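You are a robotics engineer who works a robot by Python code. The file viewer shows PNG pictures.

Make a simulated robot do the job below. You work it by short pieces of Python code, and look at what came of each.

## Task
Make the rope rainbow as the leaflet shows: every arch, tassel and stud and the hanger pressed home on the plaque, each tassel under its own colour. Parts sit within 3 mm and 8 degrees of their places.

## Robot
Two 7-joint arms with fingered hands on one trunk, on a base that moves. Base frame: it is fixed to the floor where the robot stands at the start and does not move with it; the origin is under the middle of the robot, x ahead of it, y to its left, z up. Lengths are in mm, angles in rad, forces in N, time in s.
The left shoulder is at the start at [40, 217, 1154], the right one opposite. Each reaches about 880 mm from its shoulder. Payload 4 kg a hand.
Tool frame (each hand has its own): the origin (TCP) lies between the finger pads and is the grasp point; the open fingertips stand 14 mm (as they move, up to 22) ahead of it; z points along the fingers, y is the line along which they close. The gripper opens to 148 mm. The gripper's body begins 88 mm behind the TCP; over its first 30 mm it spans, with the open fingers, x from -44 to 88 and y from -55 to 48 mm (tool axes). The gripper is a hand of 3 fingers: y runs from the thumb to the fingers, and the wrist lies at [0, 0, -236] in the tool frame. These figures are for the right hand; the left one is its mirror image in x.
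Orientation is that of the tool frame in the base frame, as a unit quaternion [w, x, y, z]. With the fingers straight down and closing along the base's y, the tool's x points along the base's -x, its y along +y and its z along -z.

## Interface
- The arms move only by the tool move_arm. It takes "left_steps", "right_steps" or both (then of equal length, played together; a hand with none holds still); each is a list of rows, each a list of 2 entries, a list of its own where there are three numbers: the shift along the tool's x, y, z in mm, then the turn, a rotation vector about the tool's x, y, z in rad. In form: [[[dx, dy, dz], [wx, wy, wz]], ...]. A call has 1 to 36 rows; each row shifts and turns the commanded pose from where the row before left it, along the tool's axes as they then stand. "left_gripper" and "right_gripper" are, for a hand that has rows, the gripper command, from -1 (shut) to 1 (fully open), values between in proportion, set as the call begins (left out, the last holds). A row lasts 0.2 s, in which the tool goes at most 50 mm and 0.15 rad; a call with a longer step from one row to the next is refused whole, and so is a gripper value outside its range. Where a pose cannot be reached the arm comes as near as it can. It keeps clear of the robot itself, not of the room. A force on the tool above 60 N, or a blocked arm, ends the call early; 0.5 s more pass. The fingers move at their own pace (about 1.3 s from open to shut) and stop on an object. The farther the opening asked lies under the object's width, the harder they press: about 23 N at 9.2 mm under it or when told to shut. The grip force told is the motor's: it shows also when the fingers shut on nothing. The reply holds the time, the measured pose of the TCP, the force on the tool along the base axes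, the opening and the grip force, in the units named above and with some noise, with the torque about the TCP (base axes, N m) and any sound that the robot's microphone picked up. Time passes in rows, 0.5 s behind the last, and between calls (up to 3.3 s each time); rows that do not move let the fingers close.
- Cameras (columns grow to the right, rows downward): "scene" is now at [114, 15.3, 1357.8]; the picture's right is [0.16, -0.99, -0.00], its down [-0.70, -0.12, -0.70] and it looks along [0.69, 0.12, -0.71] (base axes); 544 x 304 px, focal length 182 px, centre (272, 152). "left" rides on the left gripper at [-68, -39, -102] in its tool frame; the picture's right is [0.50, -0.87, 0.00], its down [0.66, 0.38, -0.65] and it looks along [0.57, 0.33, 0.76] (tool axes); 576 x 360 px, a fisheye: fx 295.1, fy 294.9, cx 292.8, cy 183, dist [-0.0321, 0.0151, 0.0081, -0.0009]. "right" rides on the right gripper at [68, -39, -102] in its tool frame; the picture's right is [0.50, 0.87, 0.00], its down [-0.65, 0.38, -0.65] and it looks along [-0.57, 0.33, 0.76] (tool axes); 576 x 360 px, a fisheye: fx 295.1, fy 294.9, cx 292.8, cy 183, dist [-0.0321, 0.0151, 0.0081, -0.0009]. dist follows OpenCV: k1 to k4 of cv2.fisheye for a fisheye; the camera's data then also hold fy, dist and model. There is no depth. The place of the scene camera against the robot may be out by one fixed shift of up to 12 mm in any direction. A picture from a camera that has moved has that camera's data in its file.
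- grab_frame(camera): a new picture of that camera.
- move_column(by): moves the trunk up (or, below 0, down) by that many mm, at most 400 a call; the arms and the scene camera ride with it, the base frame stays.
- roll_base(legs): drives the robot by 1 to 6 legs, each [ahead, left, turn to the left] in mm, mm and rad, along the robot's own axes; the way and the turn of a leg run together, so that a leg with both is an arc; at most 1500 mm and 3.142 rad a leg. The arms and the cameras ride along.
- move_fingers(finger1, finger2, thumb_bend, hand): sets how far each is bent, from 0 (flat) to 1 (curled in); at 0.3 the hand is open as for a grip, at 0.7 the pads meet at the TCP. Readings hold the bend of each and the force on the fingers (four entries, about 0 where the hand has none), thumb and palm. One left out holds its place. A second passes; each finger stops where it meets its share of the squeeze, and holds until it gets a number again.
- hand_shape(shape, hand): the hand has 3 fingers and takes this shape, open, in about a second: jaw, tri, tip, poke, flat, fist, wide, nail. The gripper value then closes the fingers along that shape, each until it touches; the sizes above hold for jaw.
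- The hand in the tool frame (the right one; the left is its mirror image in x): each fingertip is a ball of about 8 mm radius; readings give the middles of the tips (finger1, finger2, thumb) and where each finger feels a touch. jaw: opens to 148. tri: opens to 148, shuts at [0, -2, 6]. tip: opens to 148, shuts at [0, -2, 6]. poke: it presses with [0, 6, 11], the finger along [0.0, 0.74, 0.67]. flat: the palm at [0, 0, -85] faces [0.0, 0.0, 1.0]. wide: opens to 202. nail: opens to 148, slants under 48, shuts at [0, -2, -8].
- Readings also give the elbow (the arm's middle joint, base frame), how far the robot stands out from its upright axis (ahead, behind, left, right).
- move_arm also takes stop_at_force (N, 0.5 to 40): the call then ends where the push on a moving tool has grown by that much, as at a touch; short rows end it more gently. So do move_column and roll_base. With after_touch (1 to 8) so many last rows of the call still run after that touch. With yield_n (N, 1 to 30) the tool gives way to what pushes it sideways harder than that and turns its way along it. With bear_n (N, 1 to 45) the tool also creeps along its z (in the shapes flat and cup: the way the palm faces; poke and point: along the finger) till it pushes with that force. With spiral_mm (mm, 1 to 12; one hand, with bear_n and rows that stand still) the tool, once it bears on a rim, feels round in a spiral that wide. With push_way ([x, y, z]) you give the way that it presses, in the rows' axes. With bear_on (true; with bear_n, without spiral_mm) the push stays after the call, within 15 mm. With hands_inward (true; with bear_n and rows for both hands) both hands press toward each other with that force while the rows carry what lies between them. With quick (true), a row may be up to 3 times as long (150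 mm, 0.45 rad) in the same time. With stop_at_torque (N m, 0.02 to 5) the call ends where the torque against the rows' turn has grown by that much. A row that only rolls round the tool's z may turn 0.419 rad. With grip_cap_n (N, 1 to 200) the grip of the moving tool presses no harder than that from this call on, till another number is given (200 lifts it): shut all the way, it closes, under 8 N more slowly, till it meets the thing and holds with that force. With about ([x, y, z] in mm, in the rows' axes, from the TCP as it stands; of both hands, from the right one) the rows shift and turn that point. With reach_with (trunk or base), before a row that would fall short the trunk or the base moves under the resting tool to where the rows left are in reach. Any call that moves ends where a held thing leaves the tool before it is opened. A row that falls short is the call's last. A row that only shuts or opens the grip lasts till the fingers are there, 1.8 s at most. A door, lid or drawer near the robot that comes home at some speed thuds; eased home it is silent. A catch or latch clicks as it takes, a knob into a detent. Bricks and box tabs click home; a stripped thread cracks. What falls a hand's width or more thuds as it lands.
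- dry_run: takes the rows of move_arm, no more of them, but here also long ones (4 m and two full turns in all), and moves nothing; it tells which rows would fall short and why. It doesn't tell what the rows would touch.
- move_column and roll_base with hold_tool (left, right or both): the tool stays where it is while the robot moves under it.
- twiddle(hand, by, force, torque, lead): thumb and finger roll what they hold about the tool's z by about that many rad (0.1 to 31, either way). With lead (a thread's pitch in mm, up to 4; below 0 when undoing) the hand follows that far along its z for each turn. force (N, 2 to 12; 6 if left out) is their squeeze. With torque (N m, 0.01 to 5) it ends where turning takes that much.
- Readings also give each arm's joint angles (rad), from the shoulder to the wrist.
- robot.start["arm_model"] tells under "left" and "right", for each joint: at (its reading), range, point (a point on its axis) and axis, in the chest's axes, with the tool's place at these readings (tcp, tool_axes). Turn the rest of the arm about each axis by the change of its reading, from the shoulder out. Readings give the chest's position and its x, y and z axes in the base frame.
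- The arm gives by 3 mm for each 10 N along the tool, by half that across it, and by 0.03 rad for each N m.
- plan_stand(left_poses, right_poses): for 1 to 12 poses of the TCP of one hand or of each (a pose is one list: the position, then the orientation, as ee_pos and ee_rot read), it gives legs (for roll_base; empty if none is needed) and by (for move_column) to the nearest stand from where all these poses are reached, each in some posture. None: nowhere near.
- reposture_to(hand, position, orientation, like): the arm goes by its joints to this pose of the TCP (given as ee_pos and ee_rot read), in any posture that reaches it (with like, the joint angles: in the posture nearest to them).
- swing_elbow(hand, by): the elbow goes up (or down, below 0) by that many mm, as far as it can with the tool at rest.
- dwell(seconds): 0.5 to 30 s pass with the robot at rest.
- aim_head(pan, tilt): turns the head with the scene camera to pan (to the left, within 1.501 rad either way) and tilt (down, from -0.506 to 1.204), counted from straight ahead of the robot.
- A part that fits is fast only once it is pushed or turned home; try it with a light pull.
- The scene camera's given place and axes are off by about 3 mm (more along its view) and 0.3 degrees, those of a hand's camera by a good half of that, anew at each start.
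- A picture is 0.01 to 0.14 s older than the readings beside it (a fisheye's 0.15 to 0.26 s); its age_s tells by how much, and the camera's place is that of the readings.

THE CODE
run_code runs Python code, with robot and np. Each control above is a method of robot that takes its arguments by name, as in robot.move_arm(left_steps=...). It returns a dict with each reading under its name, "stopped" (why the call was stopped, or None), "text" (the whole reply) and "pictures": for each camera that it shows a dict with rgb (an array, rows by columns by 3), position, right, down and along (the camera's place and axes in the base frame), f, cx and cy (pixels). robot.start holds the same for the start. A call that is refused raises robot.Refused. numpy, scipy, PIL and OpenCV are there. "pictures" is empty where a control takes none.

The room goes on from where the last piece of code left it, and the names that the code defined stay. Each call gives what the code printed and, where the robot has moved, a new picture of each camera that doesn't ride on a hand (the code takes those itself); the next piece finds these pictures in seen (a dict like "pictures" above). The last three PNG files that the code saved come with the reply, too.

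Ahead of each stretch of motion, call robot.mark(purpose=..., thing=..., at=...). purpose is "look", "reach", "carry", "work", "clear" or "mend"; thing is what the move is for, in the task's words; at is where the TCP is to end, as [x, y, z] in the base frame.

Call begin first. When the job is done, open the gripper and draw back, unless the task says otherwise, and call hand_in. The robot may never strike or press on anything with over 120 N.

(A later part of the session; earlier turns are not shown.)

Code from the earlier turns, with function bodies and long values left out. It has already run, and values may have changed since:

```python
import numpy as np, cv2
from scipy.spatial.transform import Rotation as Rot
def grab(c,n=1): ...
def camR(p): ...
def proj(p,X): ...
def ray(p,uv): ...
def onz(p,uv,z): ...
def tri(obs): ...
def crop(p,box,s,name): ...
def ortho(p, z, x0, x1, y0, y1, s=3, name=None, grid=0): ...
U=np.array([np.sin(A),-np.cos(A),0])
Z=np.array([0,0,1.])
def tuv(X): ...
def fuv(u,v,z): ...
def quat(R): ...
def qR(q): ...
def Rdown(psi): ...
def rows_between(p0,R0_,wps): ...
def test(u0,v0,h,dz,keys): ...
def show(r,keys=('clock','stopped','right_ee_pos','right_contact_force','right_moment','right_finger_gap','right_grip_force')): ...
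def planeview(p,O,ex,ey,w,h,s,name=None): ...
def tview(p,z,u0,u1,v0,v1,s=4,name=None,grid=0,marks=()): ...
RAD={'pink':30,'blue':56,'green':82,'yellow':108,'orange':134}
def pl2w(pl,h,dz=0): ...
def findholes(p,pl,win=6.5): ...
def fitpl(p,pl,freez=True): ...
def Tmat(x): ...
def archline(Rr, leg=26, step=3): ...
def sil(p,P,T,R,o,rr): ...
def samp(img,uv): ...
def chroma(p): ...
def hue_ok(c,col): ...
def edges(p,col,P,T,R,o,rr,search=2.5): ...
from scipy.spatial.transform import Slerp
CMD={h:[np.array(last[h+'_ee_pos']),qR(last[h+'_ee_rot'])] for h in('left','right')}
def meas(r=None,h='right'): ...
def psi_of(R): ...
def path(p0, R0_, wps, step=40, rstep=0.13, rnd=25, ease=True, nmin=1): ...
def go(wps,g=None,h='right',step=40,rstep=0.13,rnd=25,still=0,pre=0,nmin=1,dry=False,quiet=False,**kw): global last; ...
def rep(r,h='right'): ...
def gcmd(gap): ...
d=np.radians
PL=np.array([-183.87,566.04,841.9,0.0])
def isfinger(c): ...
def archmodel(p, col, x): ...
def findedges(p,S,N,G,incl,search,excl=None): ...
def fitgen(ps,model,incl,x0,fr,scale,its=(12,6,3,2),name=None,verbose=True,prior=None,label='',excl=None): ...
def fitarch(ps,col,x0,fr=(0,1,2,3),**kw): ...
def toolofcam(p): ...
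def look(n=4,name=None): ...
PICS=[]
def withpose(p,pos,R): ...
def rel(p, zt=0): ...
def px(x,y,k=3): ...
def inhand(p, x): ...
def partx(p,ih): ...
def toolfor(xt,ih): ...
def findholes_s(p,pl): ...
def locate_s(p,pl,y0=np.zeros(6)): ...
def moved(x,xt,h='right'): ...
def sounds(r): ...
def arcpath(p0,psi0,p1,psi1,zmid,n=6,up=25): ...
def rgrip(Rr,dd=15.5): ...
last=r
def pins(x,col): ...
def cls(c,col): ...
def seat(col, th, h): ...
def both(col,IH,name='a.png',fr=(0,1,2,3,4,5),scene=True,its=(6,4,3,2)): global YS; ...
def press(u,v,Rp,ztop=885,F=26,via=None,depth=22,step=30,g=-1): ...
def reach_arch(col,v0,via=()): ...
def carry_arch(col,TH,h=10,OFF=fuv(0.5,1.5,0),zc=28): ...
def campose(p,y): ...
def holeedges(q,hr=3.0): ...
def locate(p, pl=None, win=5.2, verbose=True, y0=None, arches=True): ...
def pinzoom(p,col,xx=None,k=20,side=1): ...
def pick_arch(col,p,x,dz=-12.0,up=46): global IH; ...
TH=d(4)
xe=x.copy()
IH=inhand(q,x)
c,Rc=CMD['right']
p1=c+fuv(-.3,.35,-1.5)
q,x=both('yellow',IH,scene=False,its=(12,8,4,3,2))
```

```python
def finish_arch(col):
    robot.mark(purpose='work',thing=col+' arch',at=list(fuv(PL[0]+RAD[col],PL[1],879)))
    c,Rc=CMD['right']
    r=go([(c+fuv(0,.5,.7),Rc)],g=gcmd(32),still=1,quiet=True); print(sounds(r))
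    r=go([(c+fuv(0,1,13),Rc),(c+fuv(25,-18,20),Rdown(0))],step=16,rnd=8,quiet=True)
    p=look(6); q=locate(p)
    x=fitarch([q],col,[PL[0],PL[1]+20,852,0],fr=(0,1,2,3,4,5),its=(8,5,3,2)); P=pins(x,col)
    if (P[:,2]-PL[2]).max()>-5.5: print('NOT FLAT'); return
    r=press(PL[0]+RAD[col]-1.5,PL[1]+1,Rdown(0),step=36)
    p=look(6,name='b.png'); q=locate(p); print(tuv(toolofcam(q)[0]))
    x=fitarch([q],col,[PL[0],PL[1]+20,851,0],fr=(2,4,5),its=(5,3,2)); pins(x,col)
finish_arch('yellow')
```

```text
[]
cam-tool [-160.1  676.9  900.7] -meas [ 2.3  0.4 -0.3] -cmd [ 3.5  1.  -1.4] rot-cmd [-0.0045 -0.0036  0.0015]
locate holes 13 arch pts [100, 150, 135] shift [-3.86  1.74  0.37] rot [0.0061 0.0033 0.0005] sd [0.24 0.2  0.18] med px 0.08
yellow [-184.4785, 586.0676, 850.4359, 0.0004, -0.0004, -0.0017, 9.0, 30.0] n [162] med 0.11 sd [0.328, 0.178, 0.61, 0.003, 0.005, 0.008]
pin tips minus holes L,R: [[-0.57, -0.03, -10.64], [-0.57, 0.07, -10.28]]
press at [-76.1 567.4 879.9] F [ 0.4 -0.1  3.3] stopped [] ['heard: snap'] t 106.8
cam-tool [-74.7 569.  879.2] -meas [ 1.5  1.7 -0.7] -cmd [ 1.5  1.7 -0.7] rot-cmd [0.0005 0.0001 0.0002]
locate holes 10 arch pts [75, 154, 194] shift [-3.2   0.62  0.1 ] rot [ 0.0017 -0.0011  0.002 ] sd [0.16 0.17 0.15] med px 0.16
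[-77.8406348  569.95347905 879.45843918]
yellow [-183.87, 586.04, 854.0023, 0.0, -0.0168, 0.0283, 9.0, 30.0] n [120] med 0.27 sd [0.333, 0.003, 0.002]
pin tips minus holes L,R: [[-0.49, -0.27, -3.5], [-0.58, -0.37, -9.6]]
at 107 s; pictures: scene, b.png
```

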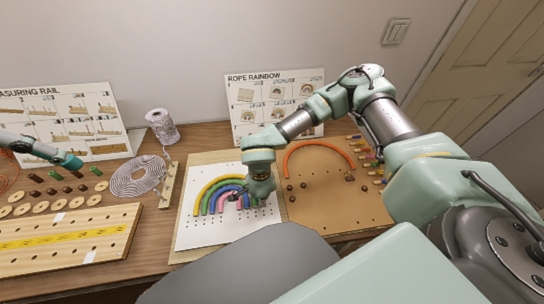

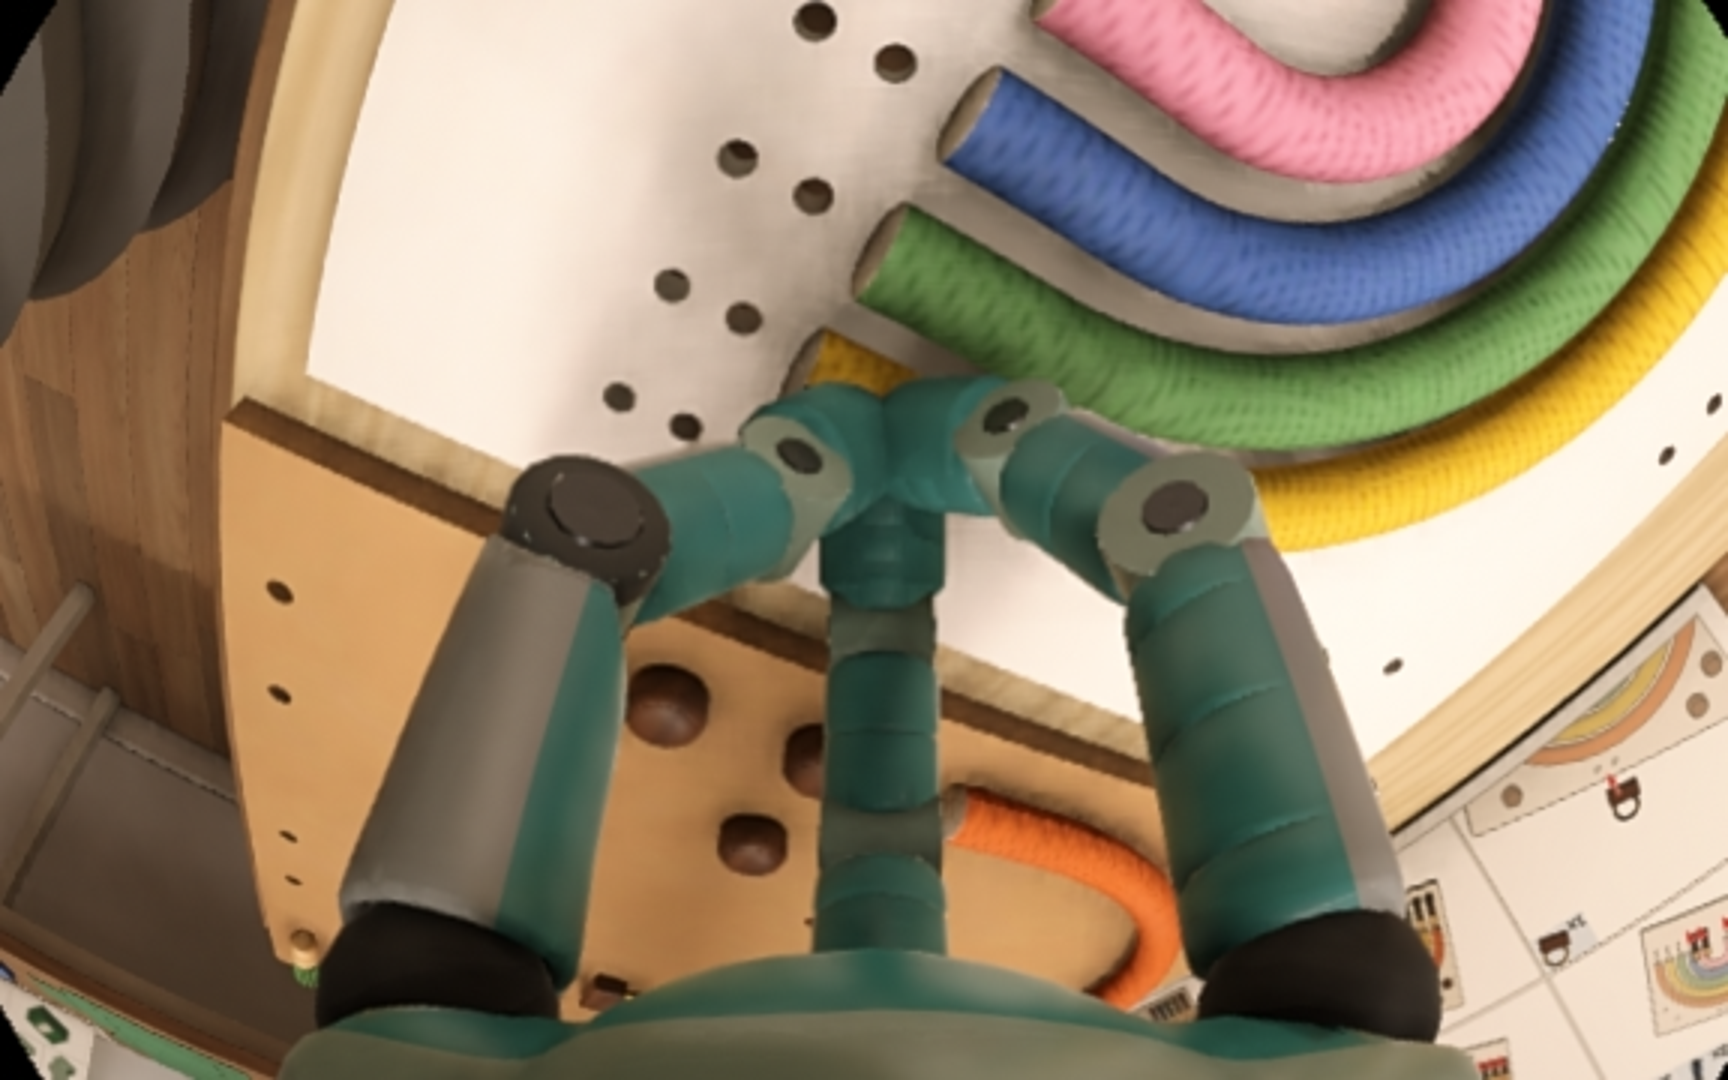

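```python
SEATED=['pink','blue','green','yellow']
p,xo=reach_arch('orange',683)
xo=fitarch([p],'orange',[164.3,683,847,0],fr=(0,1,2,3))
xo=fitarch([p],'orange',[164.3,683,847,0],fr=(0,1,2))
print(last['right_joint angles'])
```

```text
10 every row is in reach
right fingertips at the last pose, as now bent (base frame): [[832.0, 101.0, 880.0], [836.0, 90.0, 879.0], [825.0, 93.0, 879.0]]
t=110.2 stop=None uvz=[164.1 820.8 885.6] cmd=[162.3 821.5 890. ] psi=0.06 zax=[ 0.    -0.007 -1.   ] F=[-0.7 -0.2  0.8] M=[ 0.01 -0.   -0.04] gap=38.4 grip=0.0 ff=[0.0, 0.0, 0.0, 0.1, 0.0, 0.1] tips=[[22.9, 12.9, 6.9], [-22.9, 13.3, 6.2], [0.4, -26.7, 6.5]] ["right joints allow a turn about the tool's z of: [6.109, 0.0]"]
cam-tool [164.1 820.9 886.2] -meas [0.  0.1 0.6] -cmd [ 1.8 -0.6 -3.8] rot-cmd [-0.0071 -0.001  -0.0031]
orange [163.2928, 682.8246, 846.9892, 0.0, 0.0, 0.0, 9.0, 30.0] n [190] med 0.12 sd [0.131, 0.051, 0.13]
orange [163.2836, 682.821, 847.0, 0.0, 0.0, 0.0, 9.0, 30.0] n [190] med 0.13 sd [0.081, 0.032]
orange [163.2881, 682.8229, 846.994, 0.0, 0.0, 0.0, 9.0, 30.0] n [190] med 0.12 sd [0.18, 0.068, 0.176, 0.002]
orange [163.2928, 682.8246, 846.9892, 0.0, 0.0, 0.0, 9.0, 30.0] n [190] med 0.12 sd [0.131, 0.051, 0.13]
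[1.602, 0.911, -2.019, 1.281, -1.813, 1.388, -2.911]
at 110 s; pictures: scene, a.png
```

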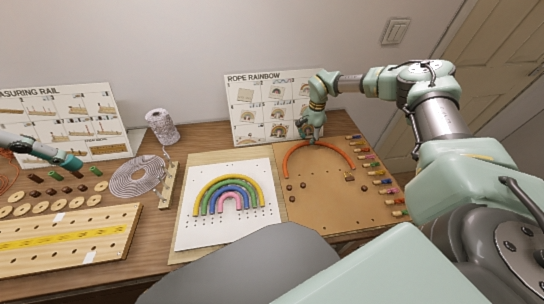

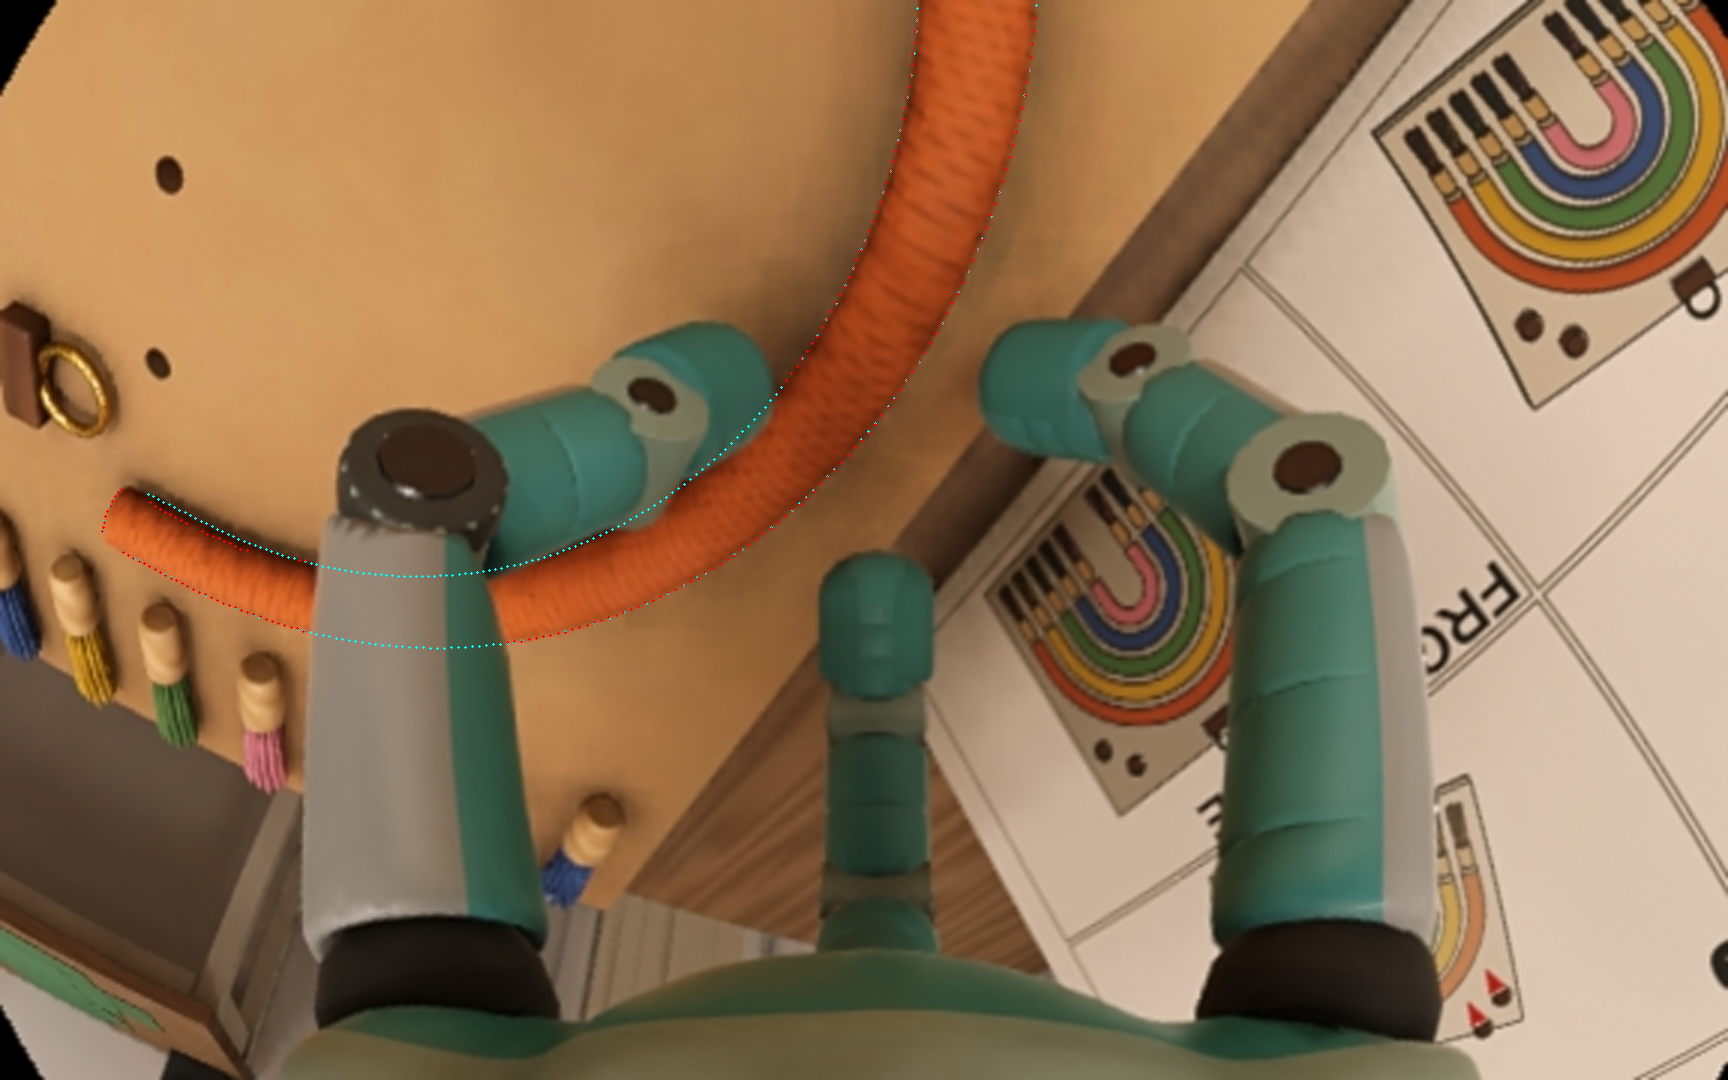

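```python
xo2=pick_arch('orange',p,xo,dz=-11.2,up=48)
```

```text
delta [ -2.3   1.2 -28. ]
t=111.3 stop=None uvz=[160.6 819.3 857.3] cmd=[160.  822.7 862. ] psi=0.06 zax=[-0.001 -0.008 -1.   ] F=[-0.1  1.   4. ] M=[0.05 0.1  0.01] gap=38.9 grip=0.1 ff=[2.6, 0.2, 0.0, 0.1, 0.0, 0.0] tips=[[22.9, 12.9, 6.9], [-23.1, 12.7, 5.5], [0.4, -26.7, 6.5]] ["right joints allow a turn about the tool's z of: [6.283, 0.0]"]
t=113.4 stop=None uvz=[161.2 819.6 857.5] cmd=[160.  822.7 862. ] psi=0.22 zax=[-0.   -0.01 -1.  ] F=[1.1 0.1 0.3] M=[-0.08  0.02  0.02] gap=23.0 grip=23.0 ff=[14.2, 13.5, 0.0, 0.0, 24.5, 0.0] tips=[[8.6, 8.1, 1.5], [-10.7, 7.1, 2.7], [0.0, -16.8, 5.3]] ["right joints allow a turn about the tool's z of: [6.283, 0.0]"]
[[7.8, 3.1, 2.4], [-9.1, 3.4, 3.0], [1.7, -12.9, 4.6]]
cam-tool [162.1 820.5 858. ] -meas [0.9 0.9 0.5] -cmd [ 2.1 -2.3 -4. ] rot-cmd [-0.0102 -0.0011  0.0002]
orange [2.7263, -137.0356, -8.9927, 0.0, 0.0, 0.0, 9.0, 30.0] n [208] med 0.25 sd [0.13, 0.066, 0.137]
t=115.7 stop=None uvz=[161.6 817.1 904.1] cmd=[160.  822.7 910. ] psi=0.06 zax=[ 0.001 -0.012 -1.   ] F=[-0.8 -8.3 -4.4] M=[ 0.09  0.   -0.02] gap=23.0 grip=23.1 ff=[12.3, 10.9, 0.0, 0.0, 31.2, 0.0] tips=[[9.2, 1.9, 1.1], [-9.9, 2.7, 1.4], [0.6, -22.9, 6.2]] ["right joints allow a turn about the tool's z of: [6.109, 0.0]"]
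cam-tool [162.7 817.8 903.6] -meas [ 1.2  0.7 -0.5] -cmd [ 2.8 -5.  -6.4] rot-cmd [-0.0113 -0.002  -0.0049]
orange [1.9312, -137.8866, -47.6666, -0.0003, 0.2911, -0.0049, 9.0, 30.0] n [198] med 0.11 sd [0.183, 0.111, 0.452, 0.002, 0.003, 0.003]
[[8.5, -2.5, 2.9], [-9.2, -3.8, 3.3], [0.6, -19.4, 5.3]]
at 116 s; pictures: scene, b.png, a.png
```

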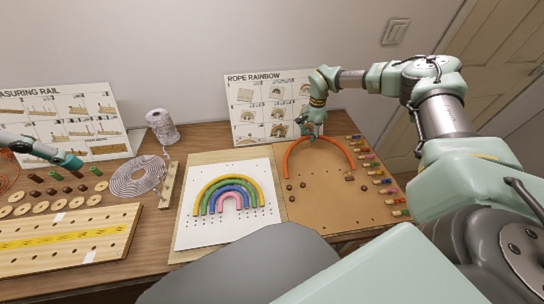

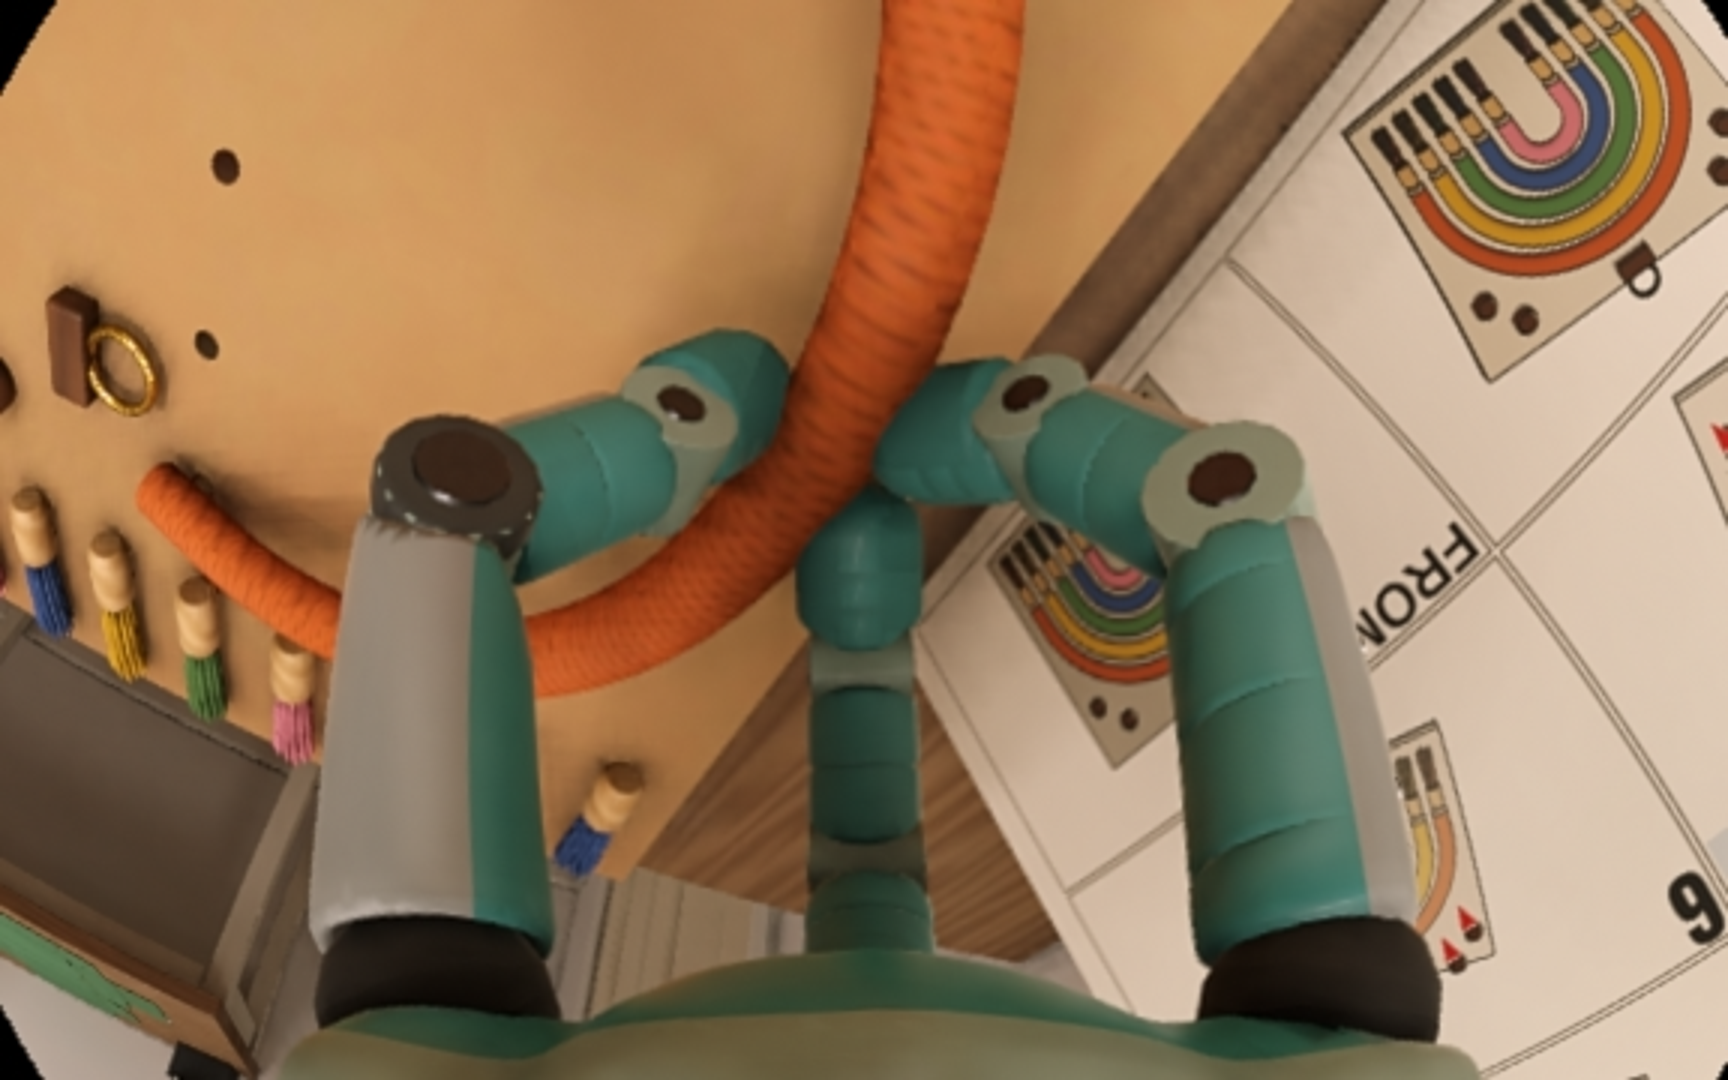

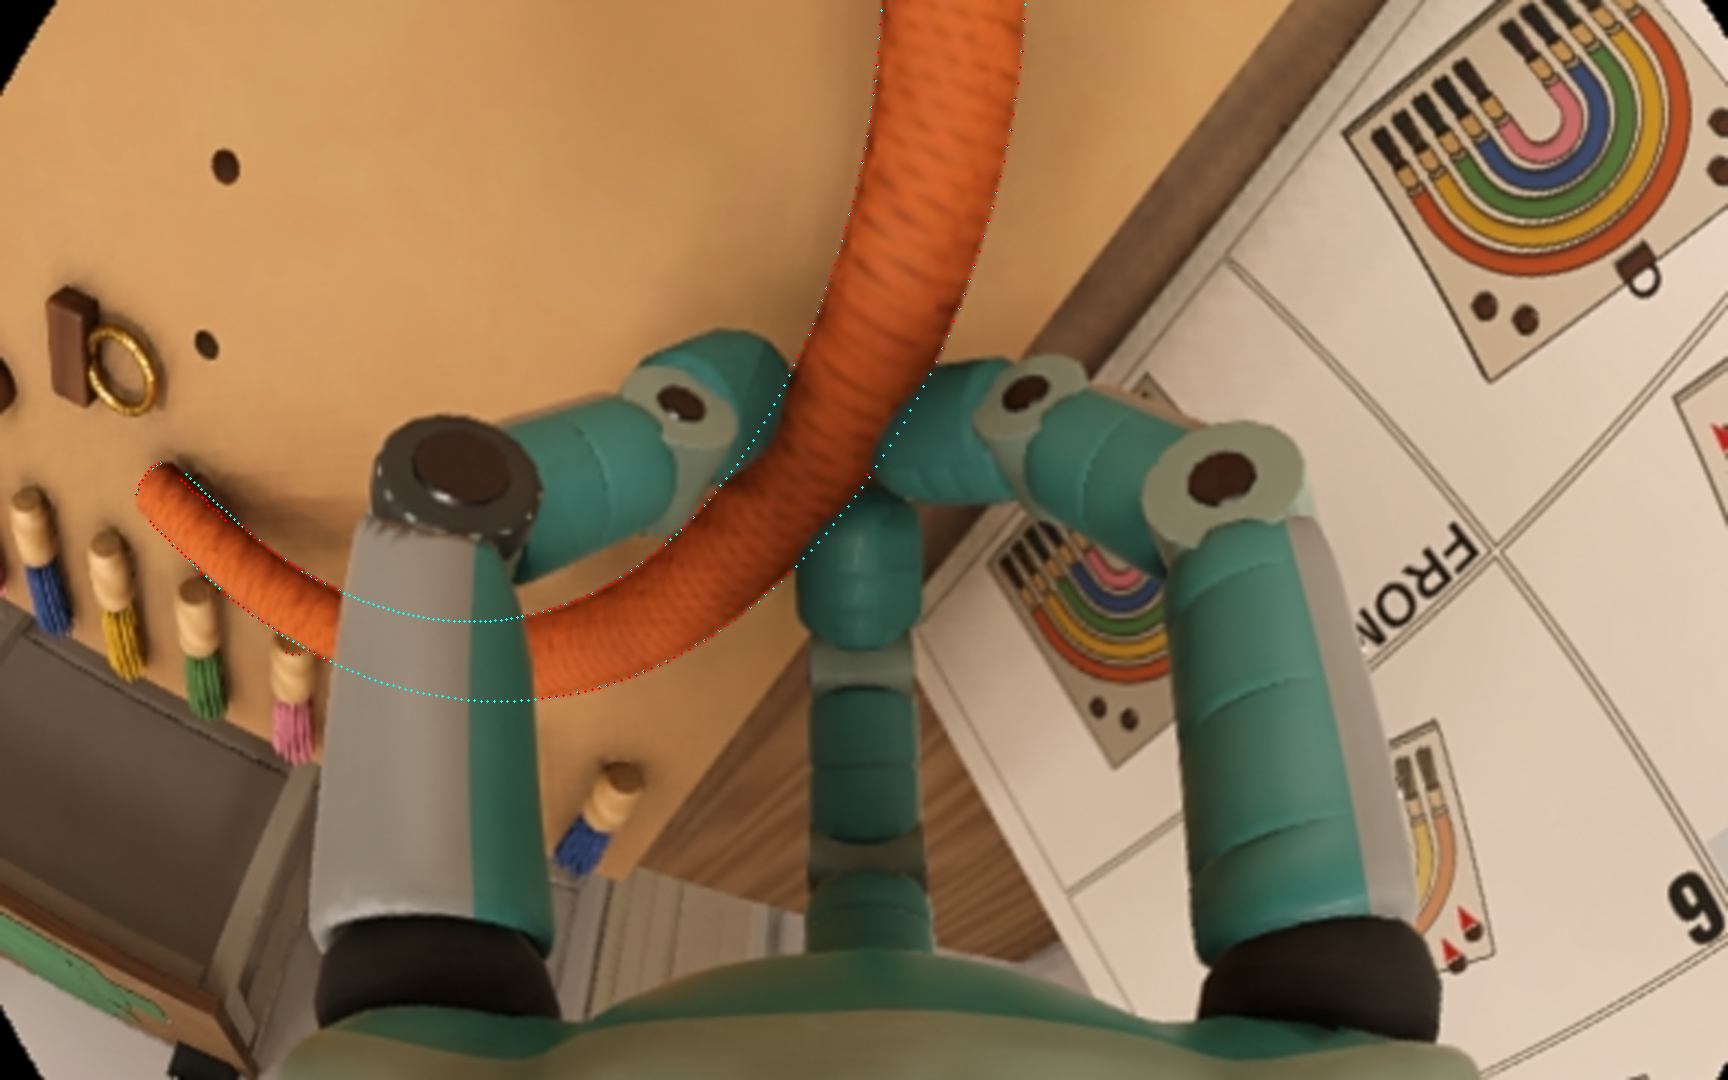

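```python
robot.mark(purpose='mend',thing='orange arch',at=list(fuv(161,822,872)))
p=PICS[-1]; xw=partx(p,IH); R,o=Tmat(xw); piv=o+R@[0,-20,-14]; print(xw,tuv(piv))
c,Rc=CMD['right']; tpv=toolofcam(p)[0]
def about(ang,shift):
    D=Rot.from_rotvec(U*ang).as_matrix(); return (piv+D@(tpv-piv)+(c-tpv)+shift,D@Rc)
wps=[about(-.05,fuv(0,-4.5,-2.5)),about(-.14,fuv(0,-5,-3)),about(-.225,fuv(0,-5,-3))]
print([tuv(w[0]).round(1) for w in wps])
go(wps,step=8,rstep=.05,dry=True)
go(wps+[(wps[-1][0]+Z*50,wps[-1][1])],step=8,rstep=.05,dry=True)
```

```text
[164.67787845 679.89519723 855.93740199  -0.00025611   0.29111716  -0.00485372] [164.74195267 664.75497231 836.7861753 ]
[array([160. , 821.4, 899.8]), array([160. , 825.6, 885. ]), array([160. , 828.8, 871.2])]
6 right hand would fall short: row 3, 4, 5, 6 (row 3: joint 7 at its end (1 is at the shoulder); short by 7.0 mm and 0.035 rad; another posture of the arm reaches the last pose; with reach_with the robot looks for a place from which the rows are in reach)
right fingertips at the last pose, as now bent (base frame): [[835.0, 108.0, 865.0], [841.0, 90.0, 865.0], [813.0, 91.0, 865.0]]
13 right hand would fall short: row 3, 4, 5 (row 3: joint 7 at its end (1 is at the shoulder); short by 7.0 mm and 0.035 rad; another posture of the arm reaches the last pose; with reach_with the robot looks for a place from which the rows are in reach)
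right fingertips at the last pose, as now bent (base frame): [[835.0, 108.0, 915.0], [841.0, 89.0, 915.0], [814.0, 91.0, 915.0]]
at 116 s; pictures: scene
```

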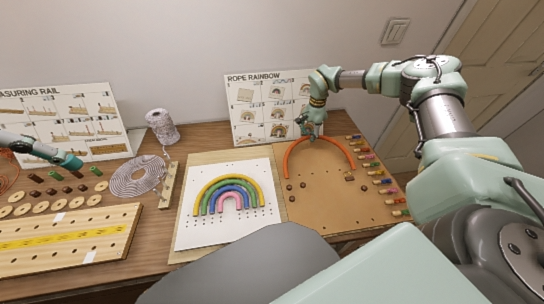

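```python
c,Rc=CMD['right']; th=0.291
e1=fuv(0,-np.cos(th),-np.sin(th)); e2=fuv(0,-np.sin(th),np.cos(th))
r=go([(c+e1*4.5+fuv(-.3,0,0),Rc)],step=3,rnd=0,still=2); print([l for l in r['text'].split('\n') if 'mean' in l])
p=look(6); xo2=fitarch([rel(p)],'orange',xo2,fr=(0,1,2,3,4,5),its=(8,6,3,2)); IH=inhand(rel(p),xo2)
xw=partx(p,IH); R,o=Tmat(xw); print(tuv(np.array([[s*134,-20,-19] for s in(-1,1)])@R.T+o))
```

```text
t=117.0 stop=None uvz=[162.4 817.2 903.9] cmd=[159.7 818.4 908.7] psi=0.06 zax=[-0.001 -0.008 -1.   ] F=[-0.3 -0.1  0.3] M=[ 0.09  0.01 -0.02] gap=22.8 grip=23.2 ff=[14.7, 13.5, 0.1, 0.1, 27.6, 0.0] tips=[[9.4, 3.1, 1.4], [-10.3, 3.1, 1.5], [-0.5, -21.7, 5.6]] ["right joints allow a turn about the tool's z of: [6.283, 0.0]"]
['left_mean force: [0.05, -0.27, 0.21]', 'right_mean force: [-0.36, -0.07, -0.23]']
cam-tool [163.4 818.3 903.9] -meas [ 1.   1.1 -0. ] -cmd [ 3.8 -0.1 -4.8] rot-cmd [-0.007  -0.0022 -0.0013]
orange [1.1675, -138.6302, -41.925, -0.0065, 0.2468, -0.0093, 9.0, 30.0] n [208] med 0.13 sd [0.185, 0.104, 0.44, 0.002, 0.003, 0.003]
[[ 30.67701679 666.11320698 837.43578241]
 [298.65580131 663.76254827 839.85351973]]
at 117 s; pictures: scene
```

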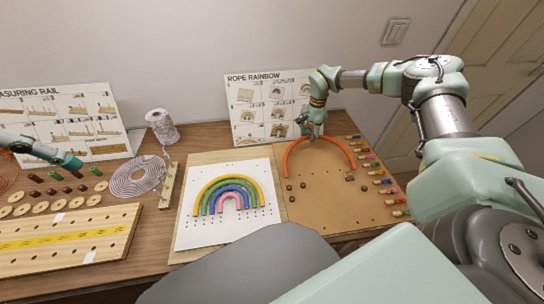

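```python
robot.mark(purpose='carry',thing='orange arch',at=list(fuv(PL[0],725,880)))
TH=d(4.5)
tp,Rt=toolfor(seat('orange',TH,14),IH); tp=tp-fuv(0,2,-2); print(tuv(tp))
c,Rc=CMD['right']; sl=Slerp([0,1],Rot.from_matrix([Rc,Rt]))
wps=[(c+e2*10,Rc),(c+e2*10+fuv(-3,-6,26),Rc),(fuv(30,770,938),sl(.45).as_matrix()),(tp+fuv(25,5,26),Rt),(tp,Rt)]
go(wps,step=24,rstep=.06,dry=True)
r=go(wps[:2],step=10,rnd=0)
p=look(4); xo2=fitarch([rel(p)],'orange',xo2,fr=(0,1,2,3,4,5),its=(12,8,6,3,2)); IH=inhand(rel(p),xo2)
assert xo2[4]<.3
tp,Rt=toolfor(seat('orange',TH,14),IH); tp=tp-fuv(0,2,-2); sl=Slerp([0,1],Rot.from_matrix([Rc,Rt]))
wps=[(fuv(30,770,940),sl(.45).as_matrix()),(tp+fuv(25,5,26),Rt),(tp,Rt)]
r=go(wps,step=28,rstep=.06,rnd=18,still=2)
q,x=both('orange',IH,its=(16,10,6,3,2)); pinzoom(PICS[-1],'orange',x)
```

```text
[-185.87515164  726.1695396   896.54604251]
18 every row is in reach
right fingertips at the last pose, as now bent (base frame): [[634.0, 407.0, 892.0], [640.0, 389.0, 891.0], [613.0, 390.0, 892.0]]
t=118.7 stop=None uvz=[157.1 808.5 939.6] cmd=[156.7 809.6 944.3] psi=0.06 zax=[-0.001 -0.008 -1.   ] F=[ 0.   0.7 -1. ] M=[ 0.04 -0.03  0.  ] gap=22.7 grip=23.1 ff=[14.5, 13.0, 0.0, 0.2, 27.3, 0.1] tips=[[9.4, 3.1, 1.4], [-10.3, 3.1, 1.5], [-0.5, -21.7, 5.6]] ["right joints allow a turn about the tool's z of: [6.283, 0.0]"]
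cam-tool [158.9 809.7 939.8] -meas [1.8 1.2 0.2] -cmd [ 2.2  0.2 -4.5] rot-cmd [-0.0058 -0.0012 -0.0005]
orange [1.1961, -139.2082, -36.5153, -0.0085, 0.2048, -0.0032, 9.0, 30.0] n [213] med 0.13 sd [0.181, 0.101, 0.454, 0.003, 0.003, 0.003]
t=122.9 stop=None uvz=[-184.   722.4  894. ] cmd=[-186.2  725.2  897.1] psi=0.30 zax=[-0.007 -0.136 -0.991] F=[-0.9 -0.3 -0.8] M=[0.04 0.01 0.01] gap=22.7 grip=23.0 ff=[14.5, 13.1, 0.1, 0.0, 27.1, 0.0] tips=[[9.5, 3.9, 2.8], [-9.6, 4.2, 1.4], [-0.5, -21.7, 5.6]] ["right joints allow a turn about the tool's z of: [5.76, -0.524]"]
cam-tool [-183.8  724.1  894.4] -meas [0.2 1.7 0.4] -cmd [ 2.5 -1.1 -2.7] rot-cmd [-0.0045  0.0021 -0.0037]
locate holes 9 arch pts [104, 153, 188, 142] shift [-3.7   2.71  0.84] rot [ 0.0033  0.0011 -0.0011] sd [0.27 0.26 0.3 ] med px 0.06
expected [-185.934  584.331  876.679   -0.005    0.077    0.003]
orange [-185.8267, 584.5708, 876.5821, -0.0073, 0.0743, 0.0027, 9.0, 30.0] n [194] med 0.16 sd [0.189, 0.062, 0.497, 0.002, 0.003, 0.003]
pin tips minus holes L,R: [[-2.14, 0.94, 14.61], [-2.15, -0.95, 13.89]]
scene n 22 [-0.71  1.63 -8.8 ] [ 0.0017 -0.0043  0.0007] 0.51
orange [-185.0321, 583.466, 876.5821, -0.0081, 0.0743, 0.0027, 9.0, 30.0] n [409] med 0.16 sd [0.157, 0.237, 0.005]
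pin tips minus holes L,R: [[-1.36, -0.05, 14.61], [-1.37, -2.16, 13.89]]
at 123 s; pictures: scene, a.png, s.png, z.png
```

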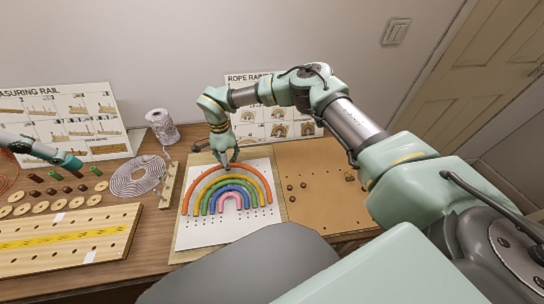

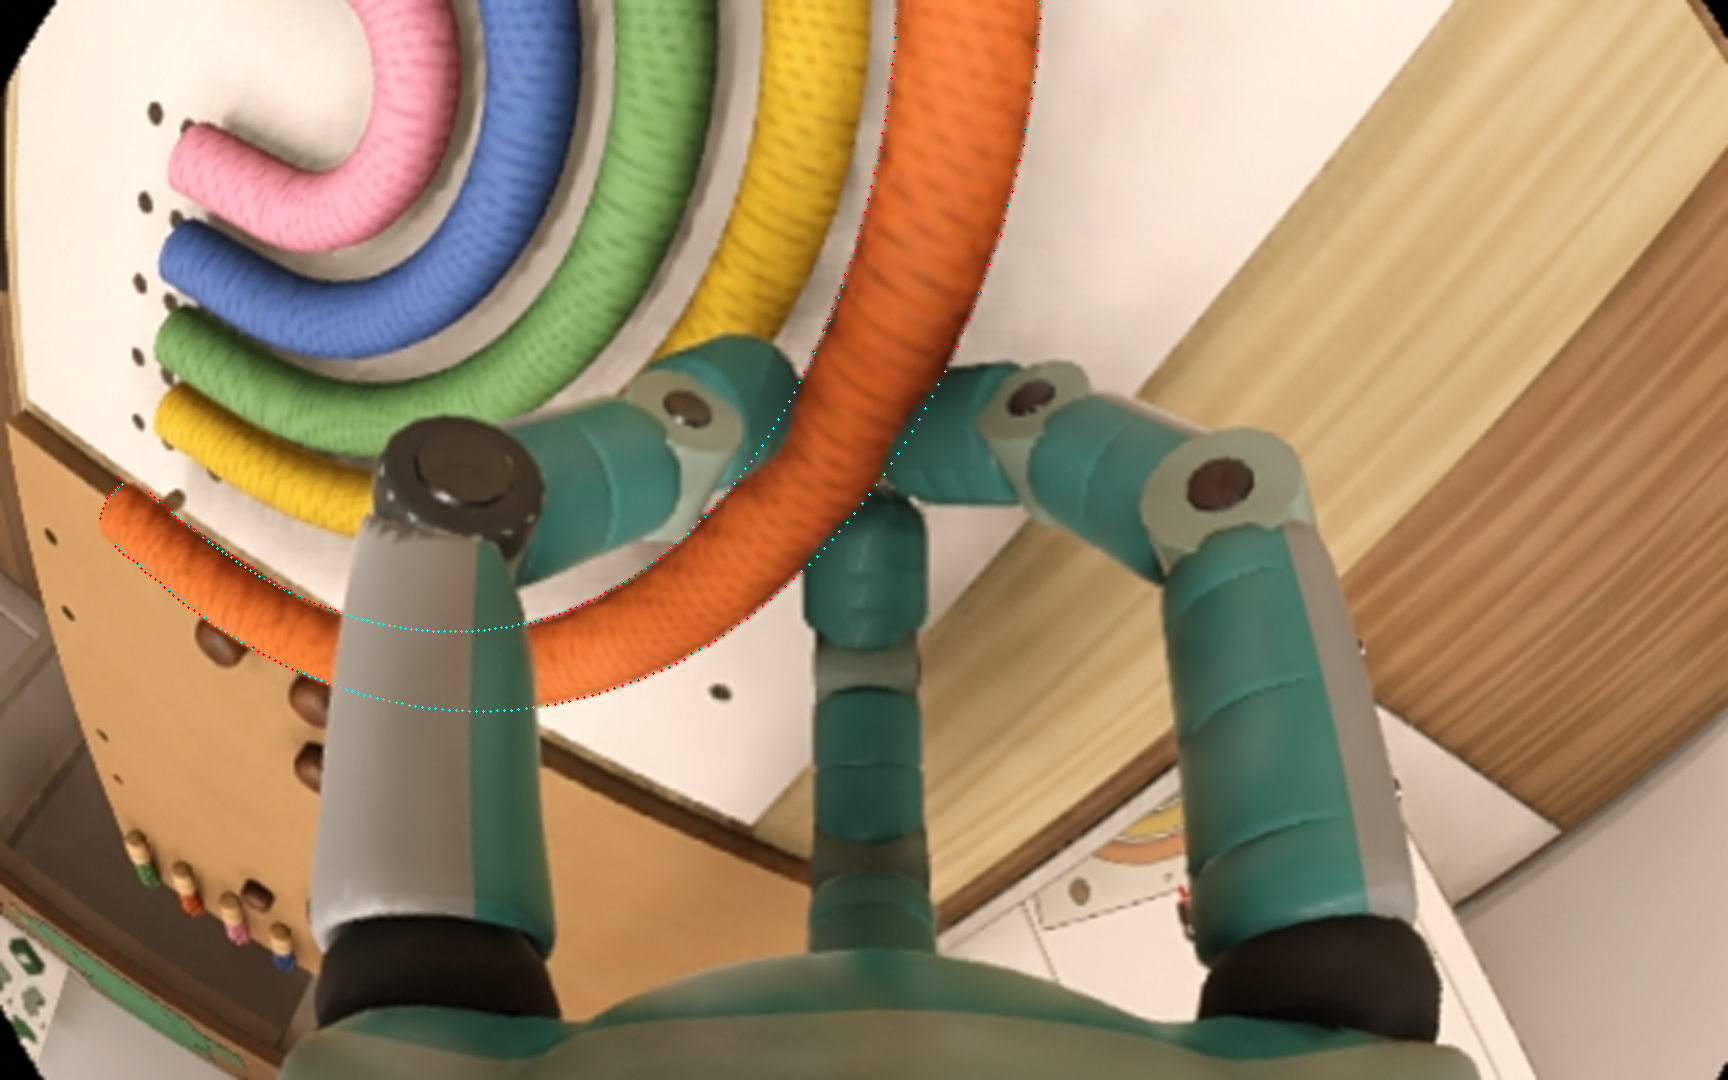

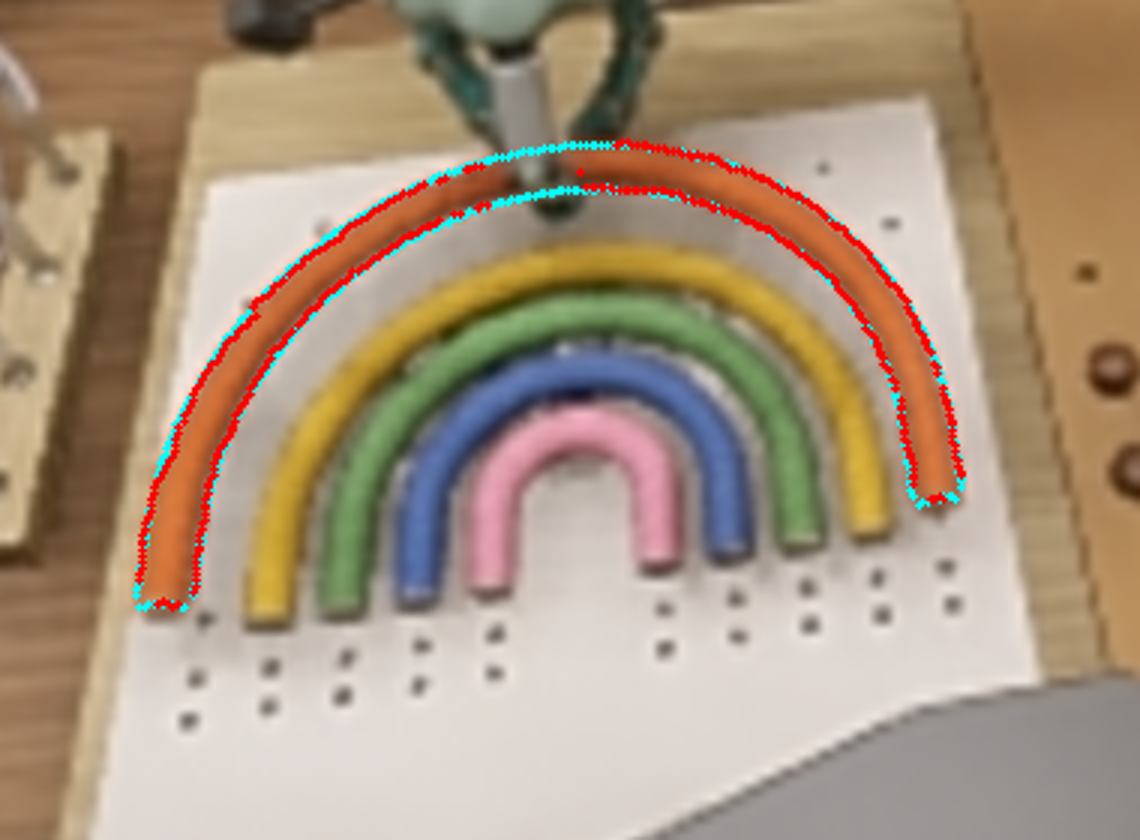

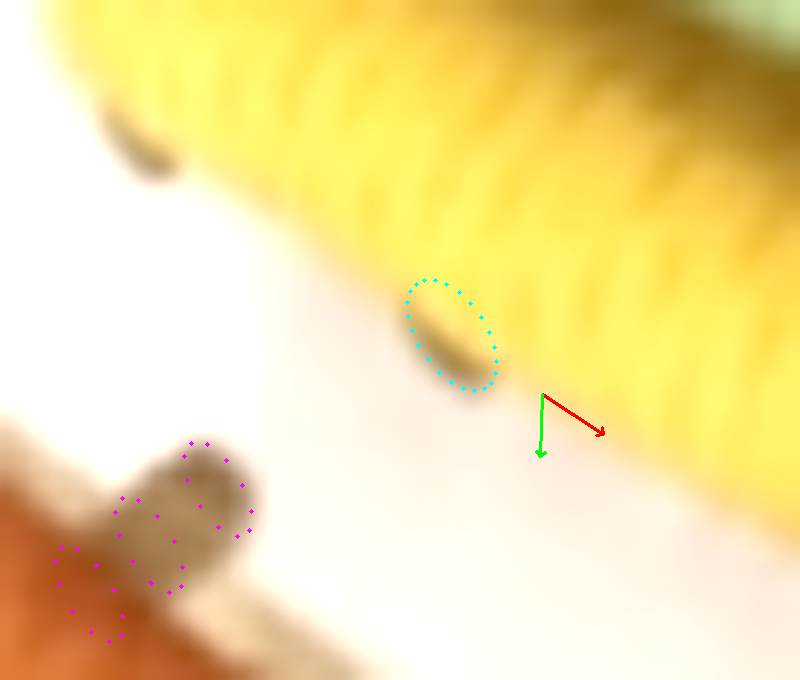

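```python
IH=inhand(q,x)
xe=x.copy(); xe[0]+=1.0; xe[1]-=.3; xe[5]*=.5
r=go([moved(xe,seat('orange',.076,2.0))],step=6,still=1)
q,x=both('orange',IH); pinzoom(PICS[-1],'orange',x)
```

```text
t=123.9 stop=None uvz=[-184.8  724.   882.7] cmd=[-186.3  725.4  885.1] psi=0.78 zax=[-0.006 -0.133 -0.991] F=[ 0.7 -0.  -0.1] M=[ 0.06 -0.01 -0.01] gap=22.7 grip=23.3 ff=[14.5, 13.0, 0.0, 0.0, 27.1, 0.0] tips=[[9.5, 3.9, 2.8], [-9.6, 4.2, 1.4], [-0.5, -21.7, 5.6]] ["right joints allow a turn about the tool's z of: [5.76, -0.524]"]
cam-tool [-184.3  725.2  882.6] -meas [ 0.5  1.2 -0.1] -cmd [ 2.  -0.2 -2.5] rot-cmd [-0.0053  0.0015 -0.0033]
locate holes 10 arch pts [103, 151, 185, 146] shift [-1.79  1.54  1.85] rot [ 0.0021  0.0012 -0.0005] sd [0.22 0.23 0.28] med px 0.08
expected [-183.328  584.424  865.858    0.001    0.074    0.001]
orange [-183.287, 584.4159, 865.8501, 0.003, 0.0726, -0.0033, 9.0, 30.0] n [203] med 0.19 sd [0.193, 0.062, 0.493, 0.003, 0.003, 0.003]
pin tips minus holes L,R: [[0.7, -0.57, 3.11], [0.7, 0.18, 3.99]]
scene n 22 [-0.32  1.26 -9.18] [ 0.0025 -0.0035  0.0005] 0.53
orange [-183.3821, 582.7513, 865.8501, 0.0045, 0.0726, -0.0033, 9.0, 30.0] n [426] med 0.22 sd [0.16, 0.27, 0.007]
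pin tips minus holes L,R: [[0.63, -2.42, 3.11], [0.63, -1.29, 3.99]]
at 124 s; pictures: scene, a.png, s.png, z.png
```

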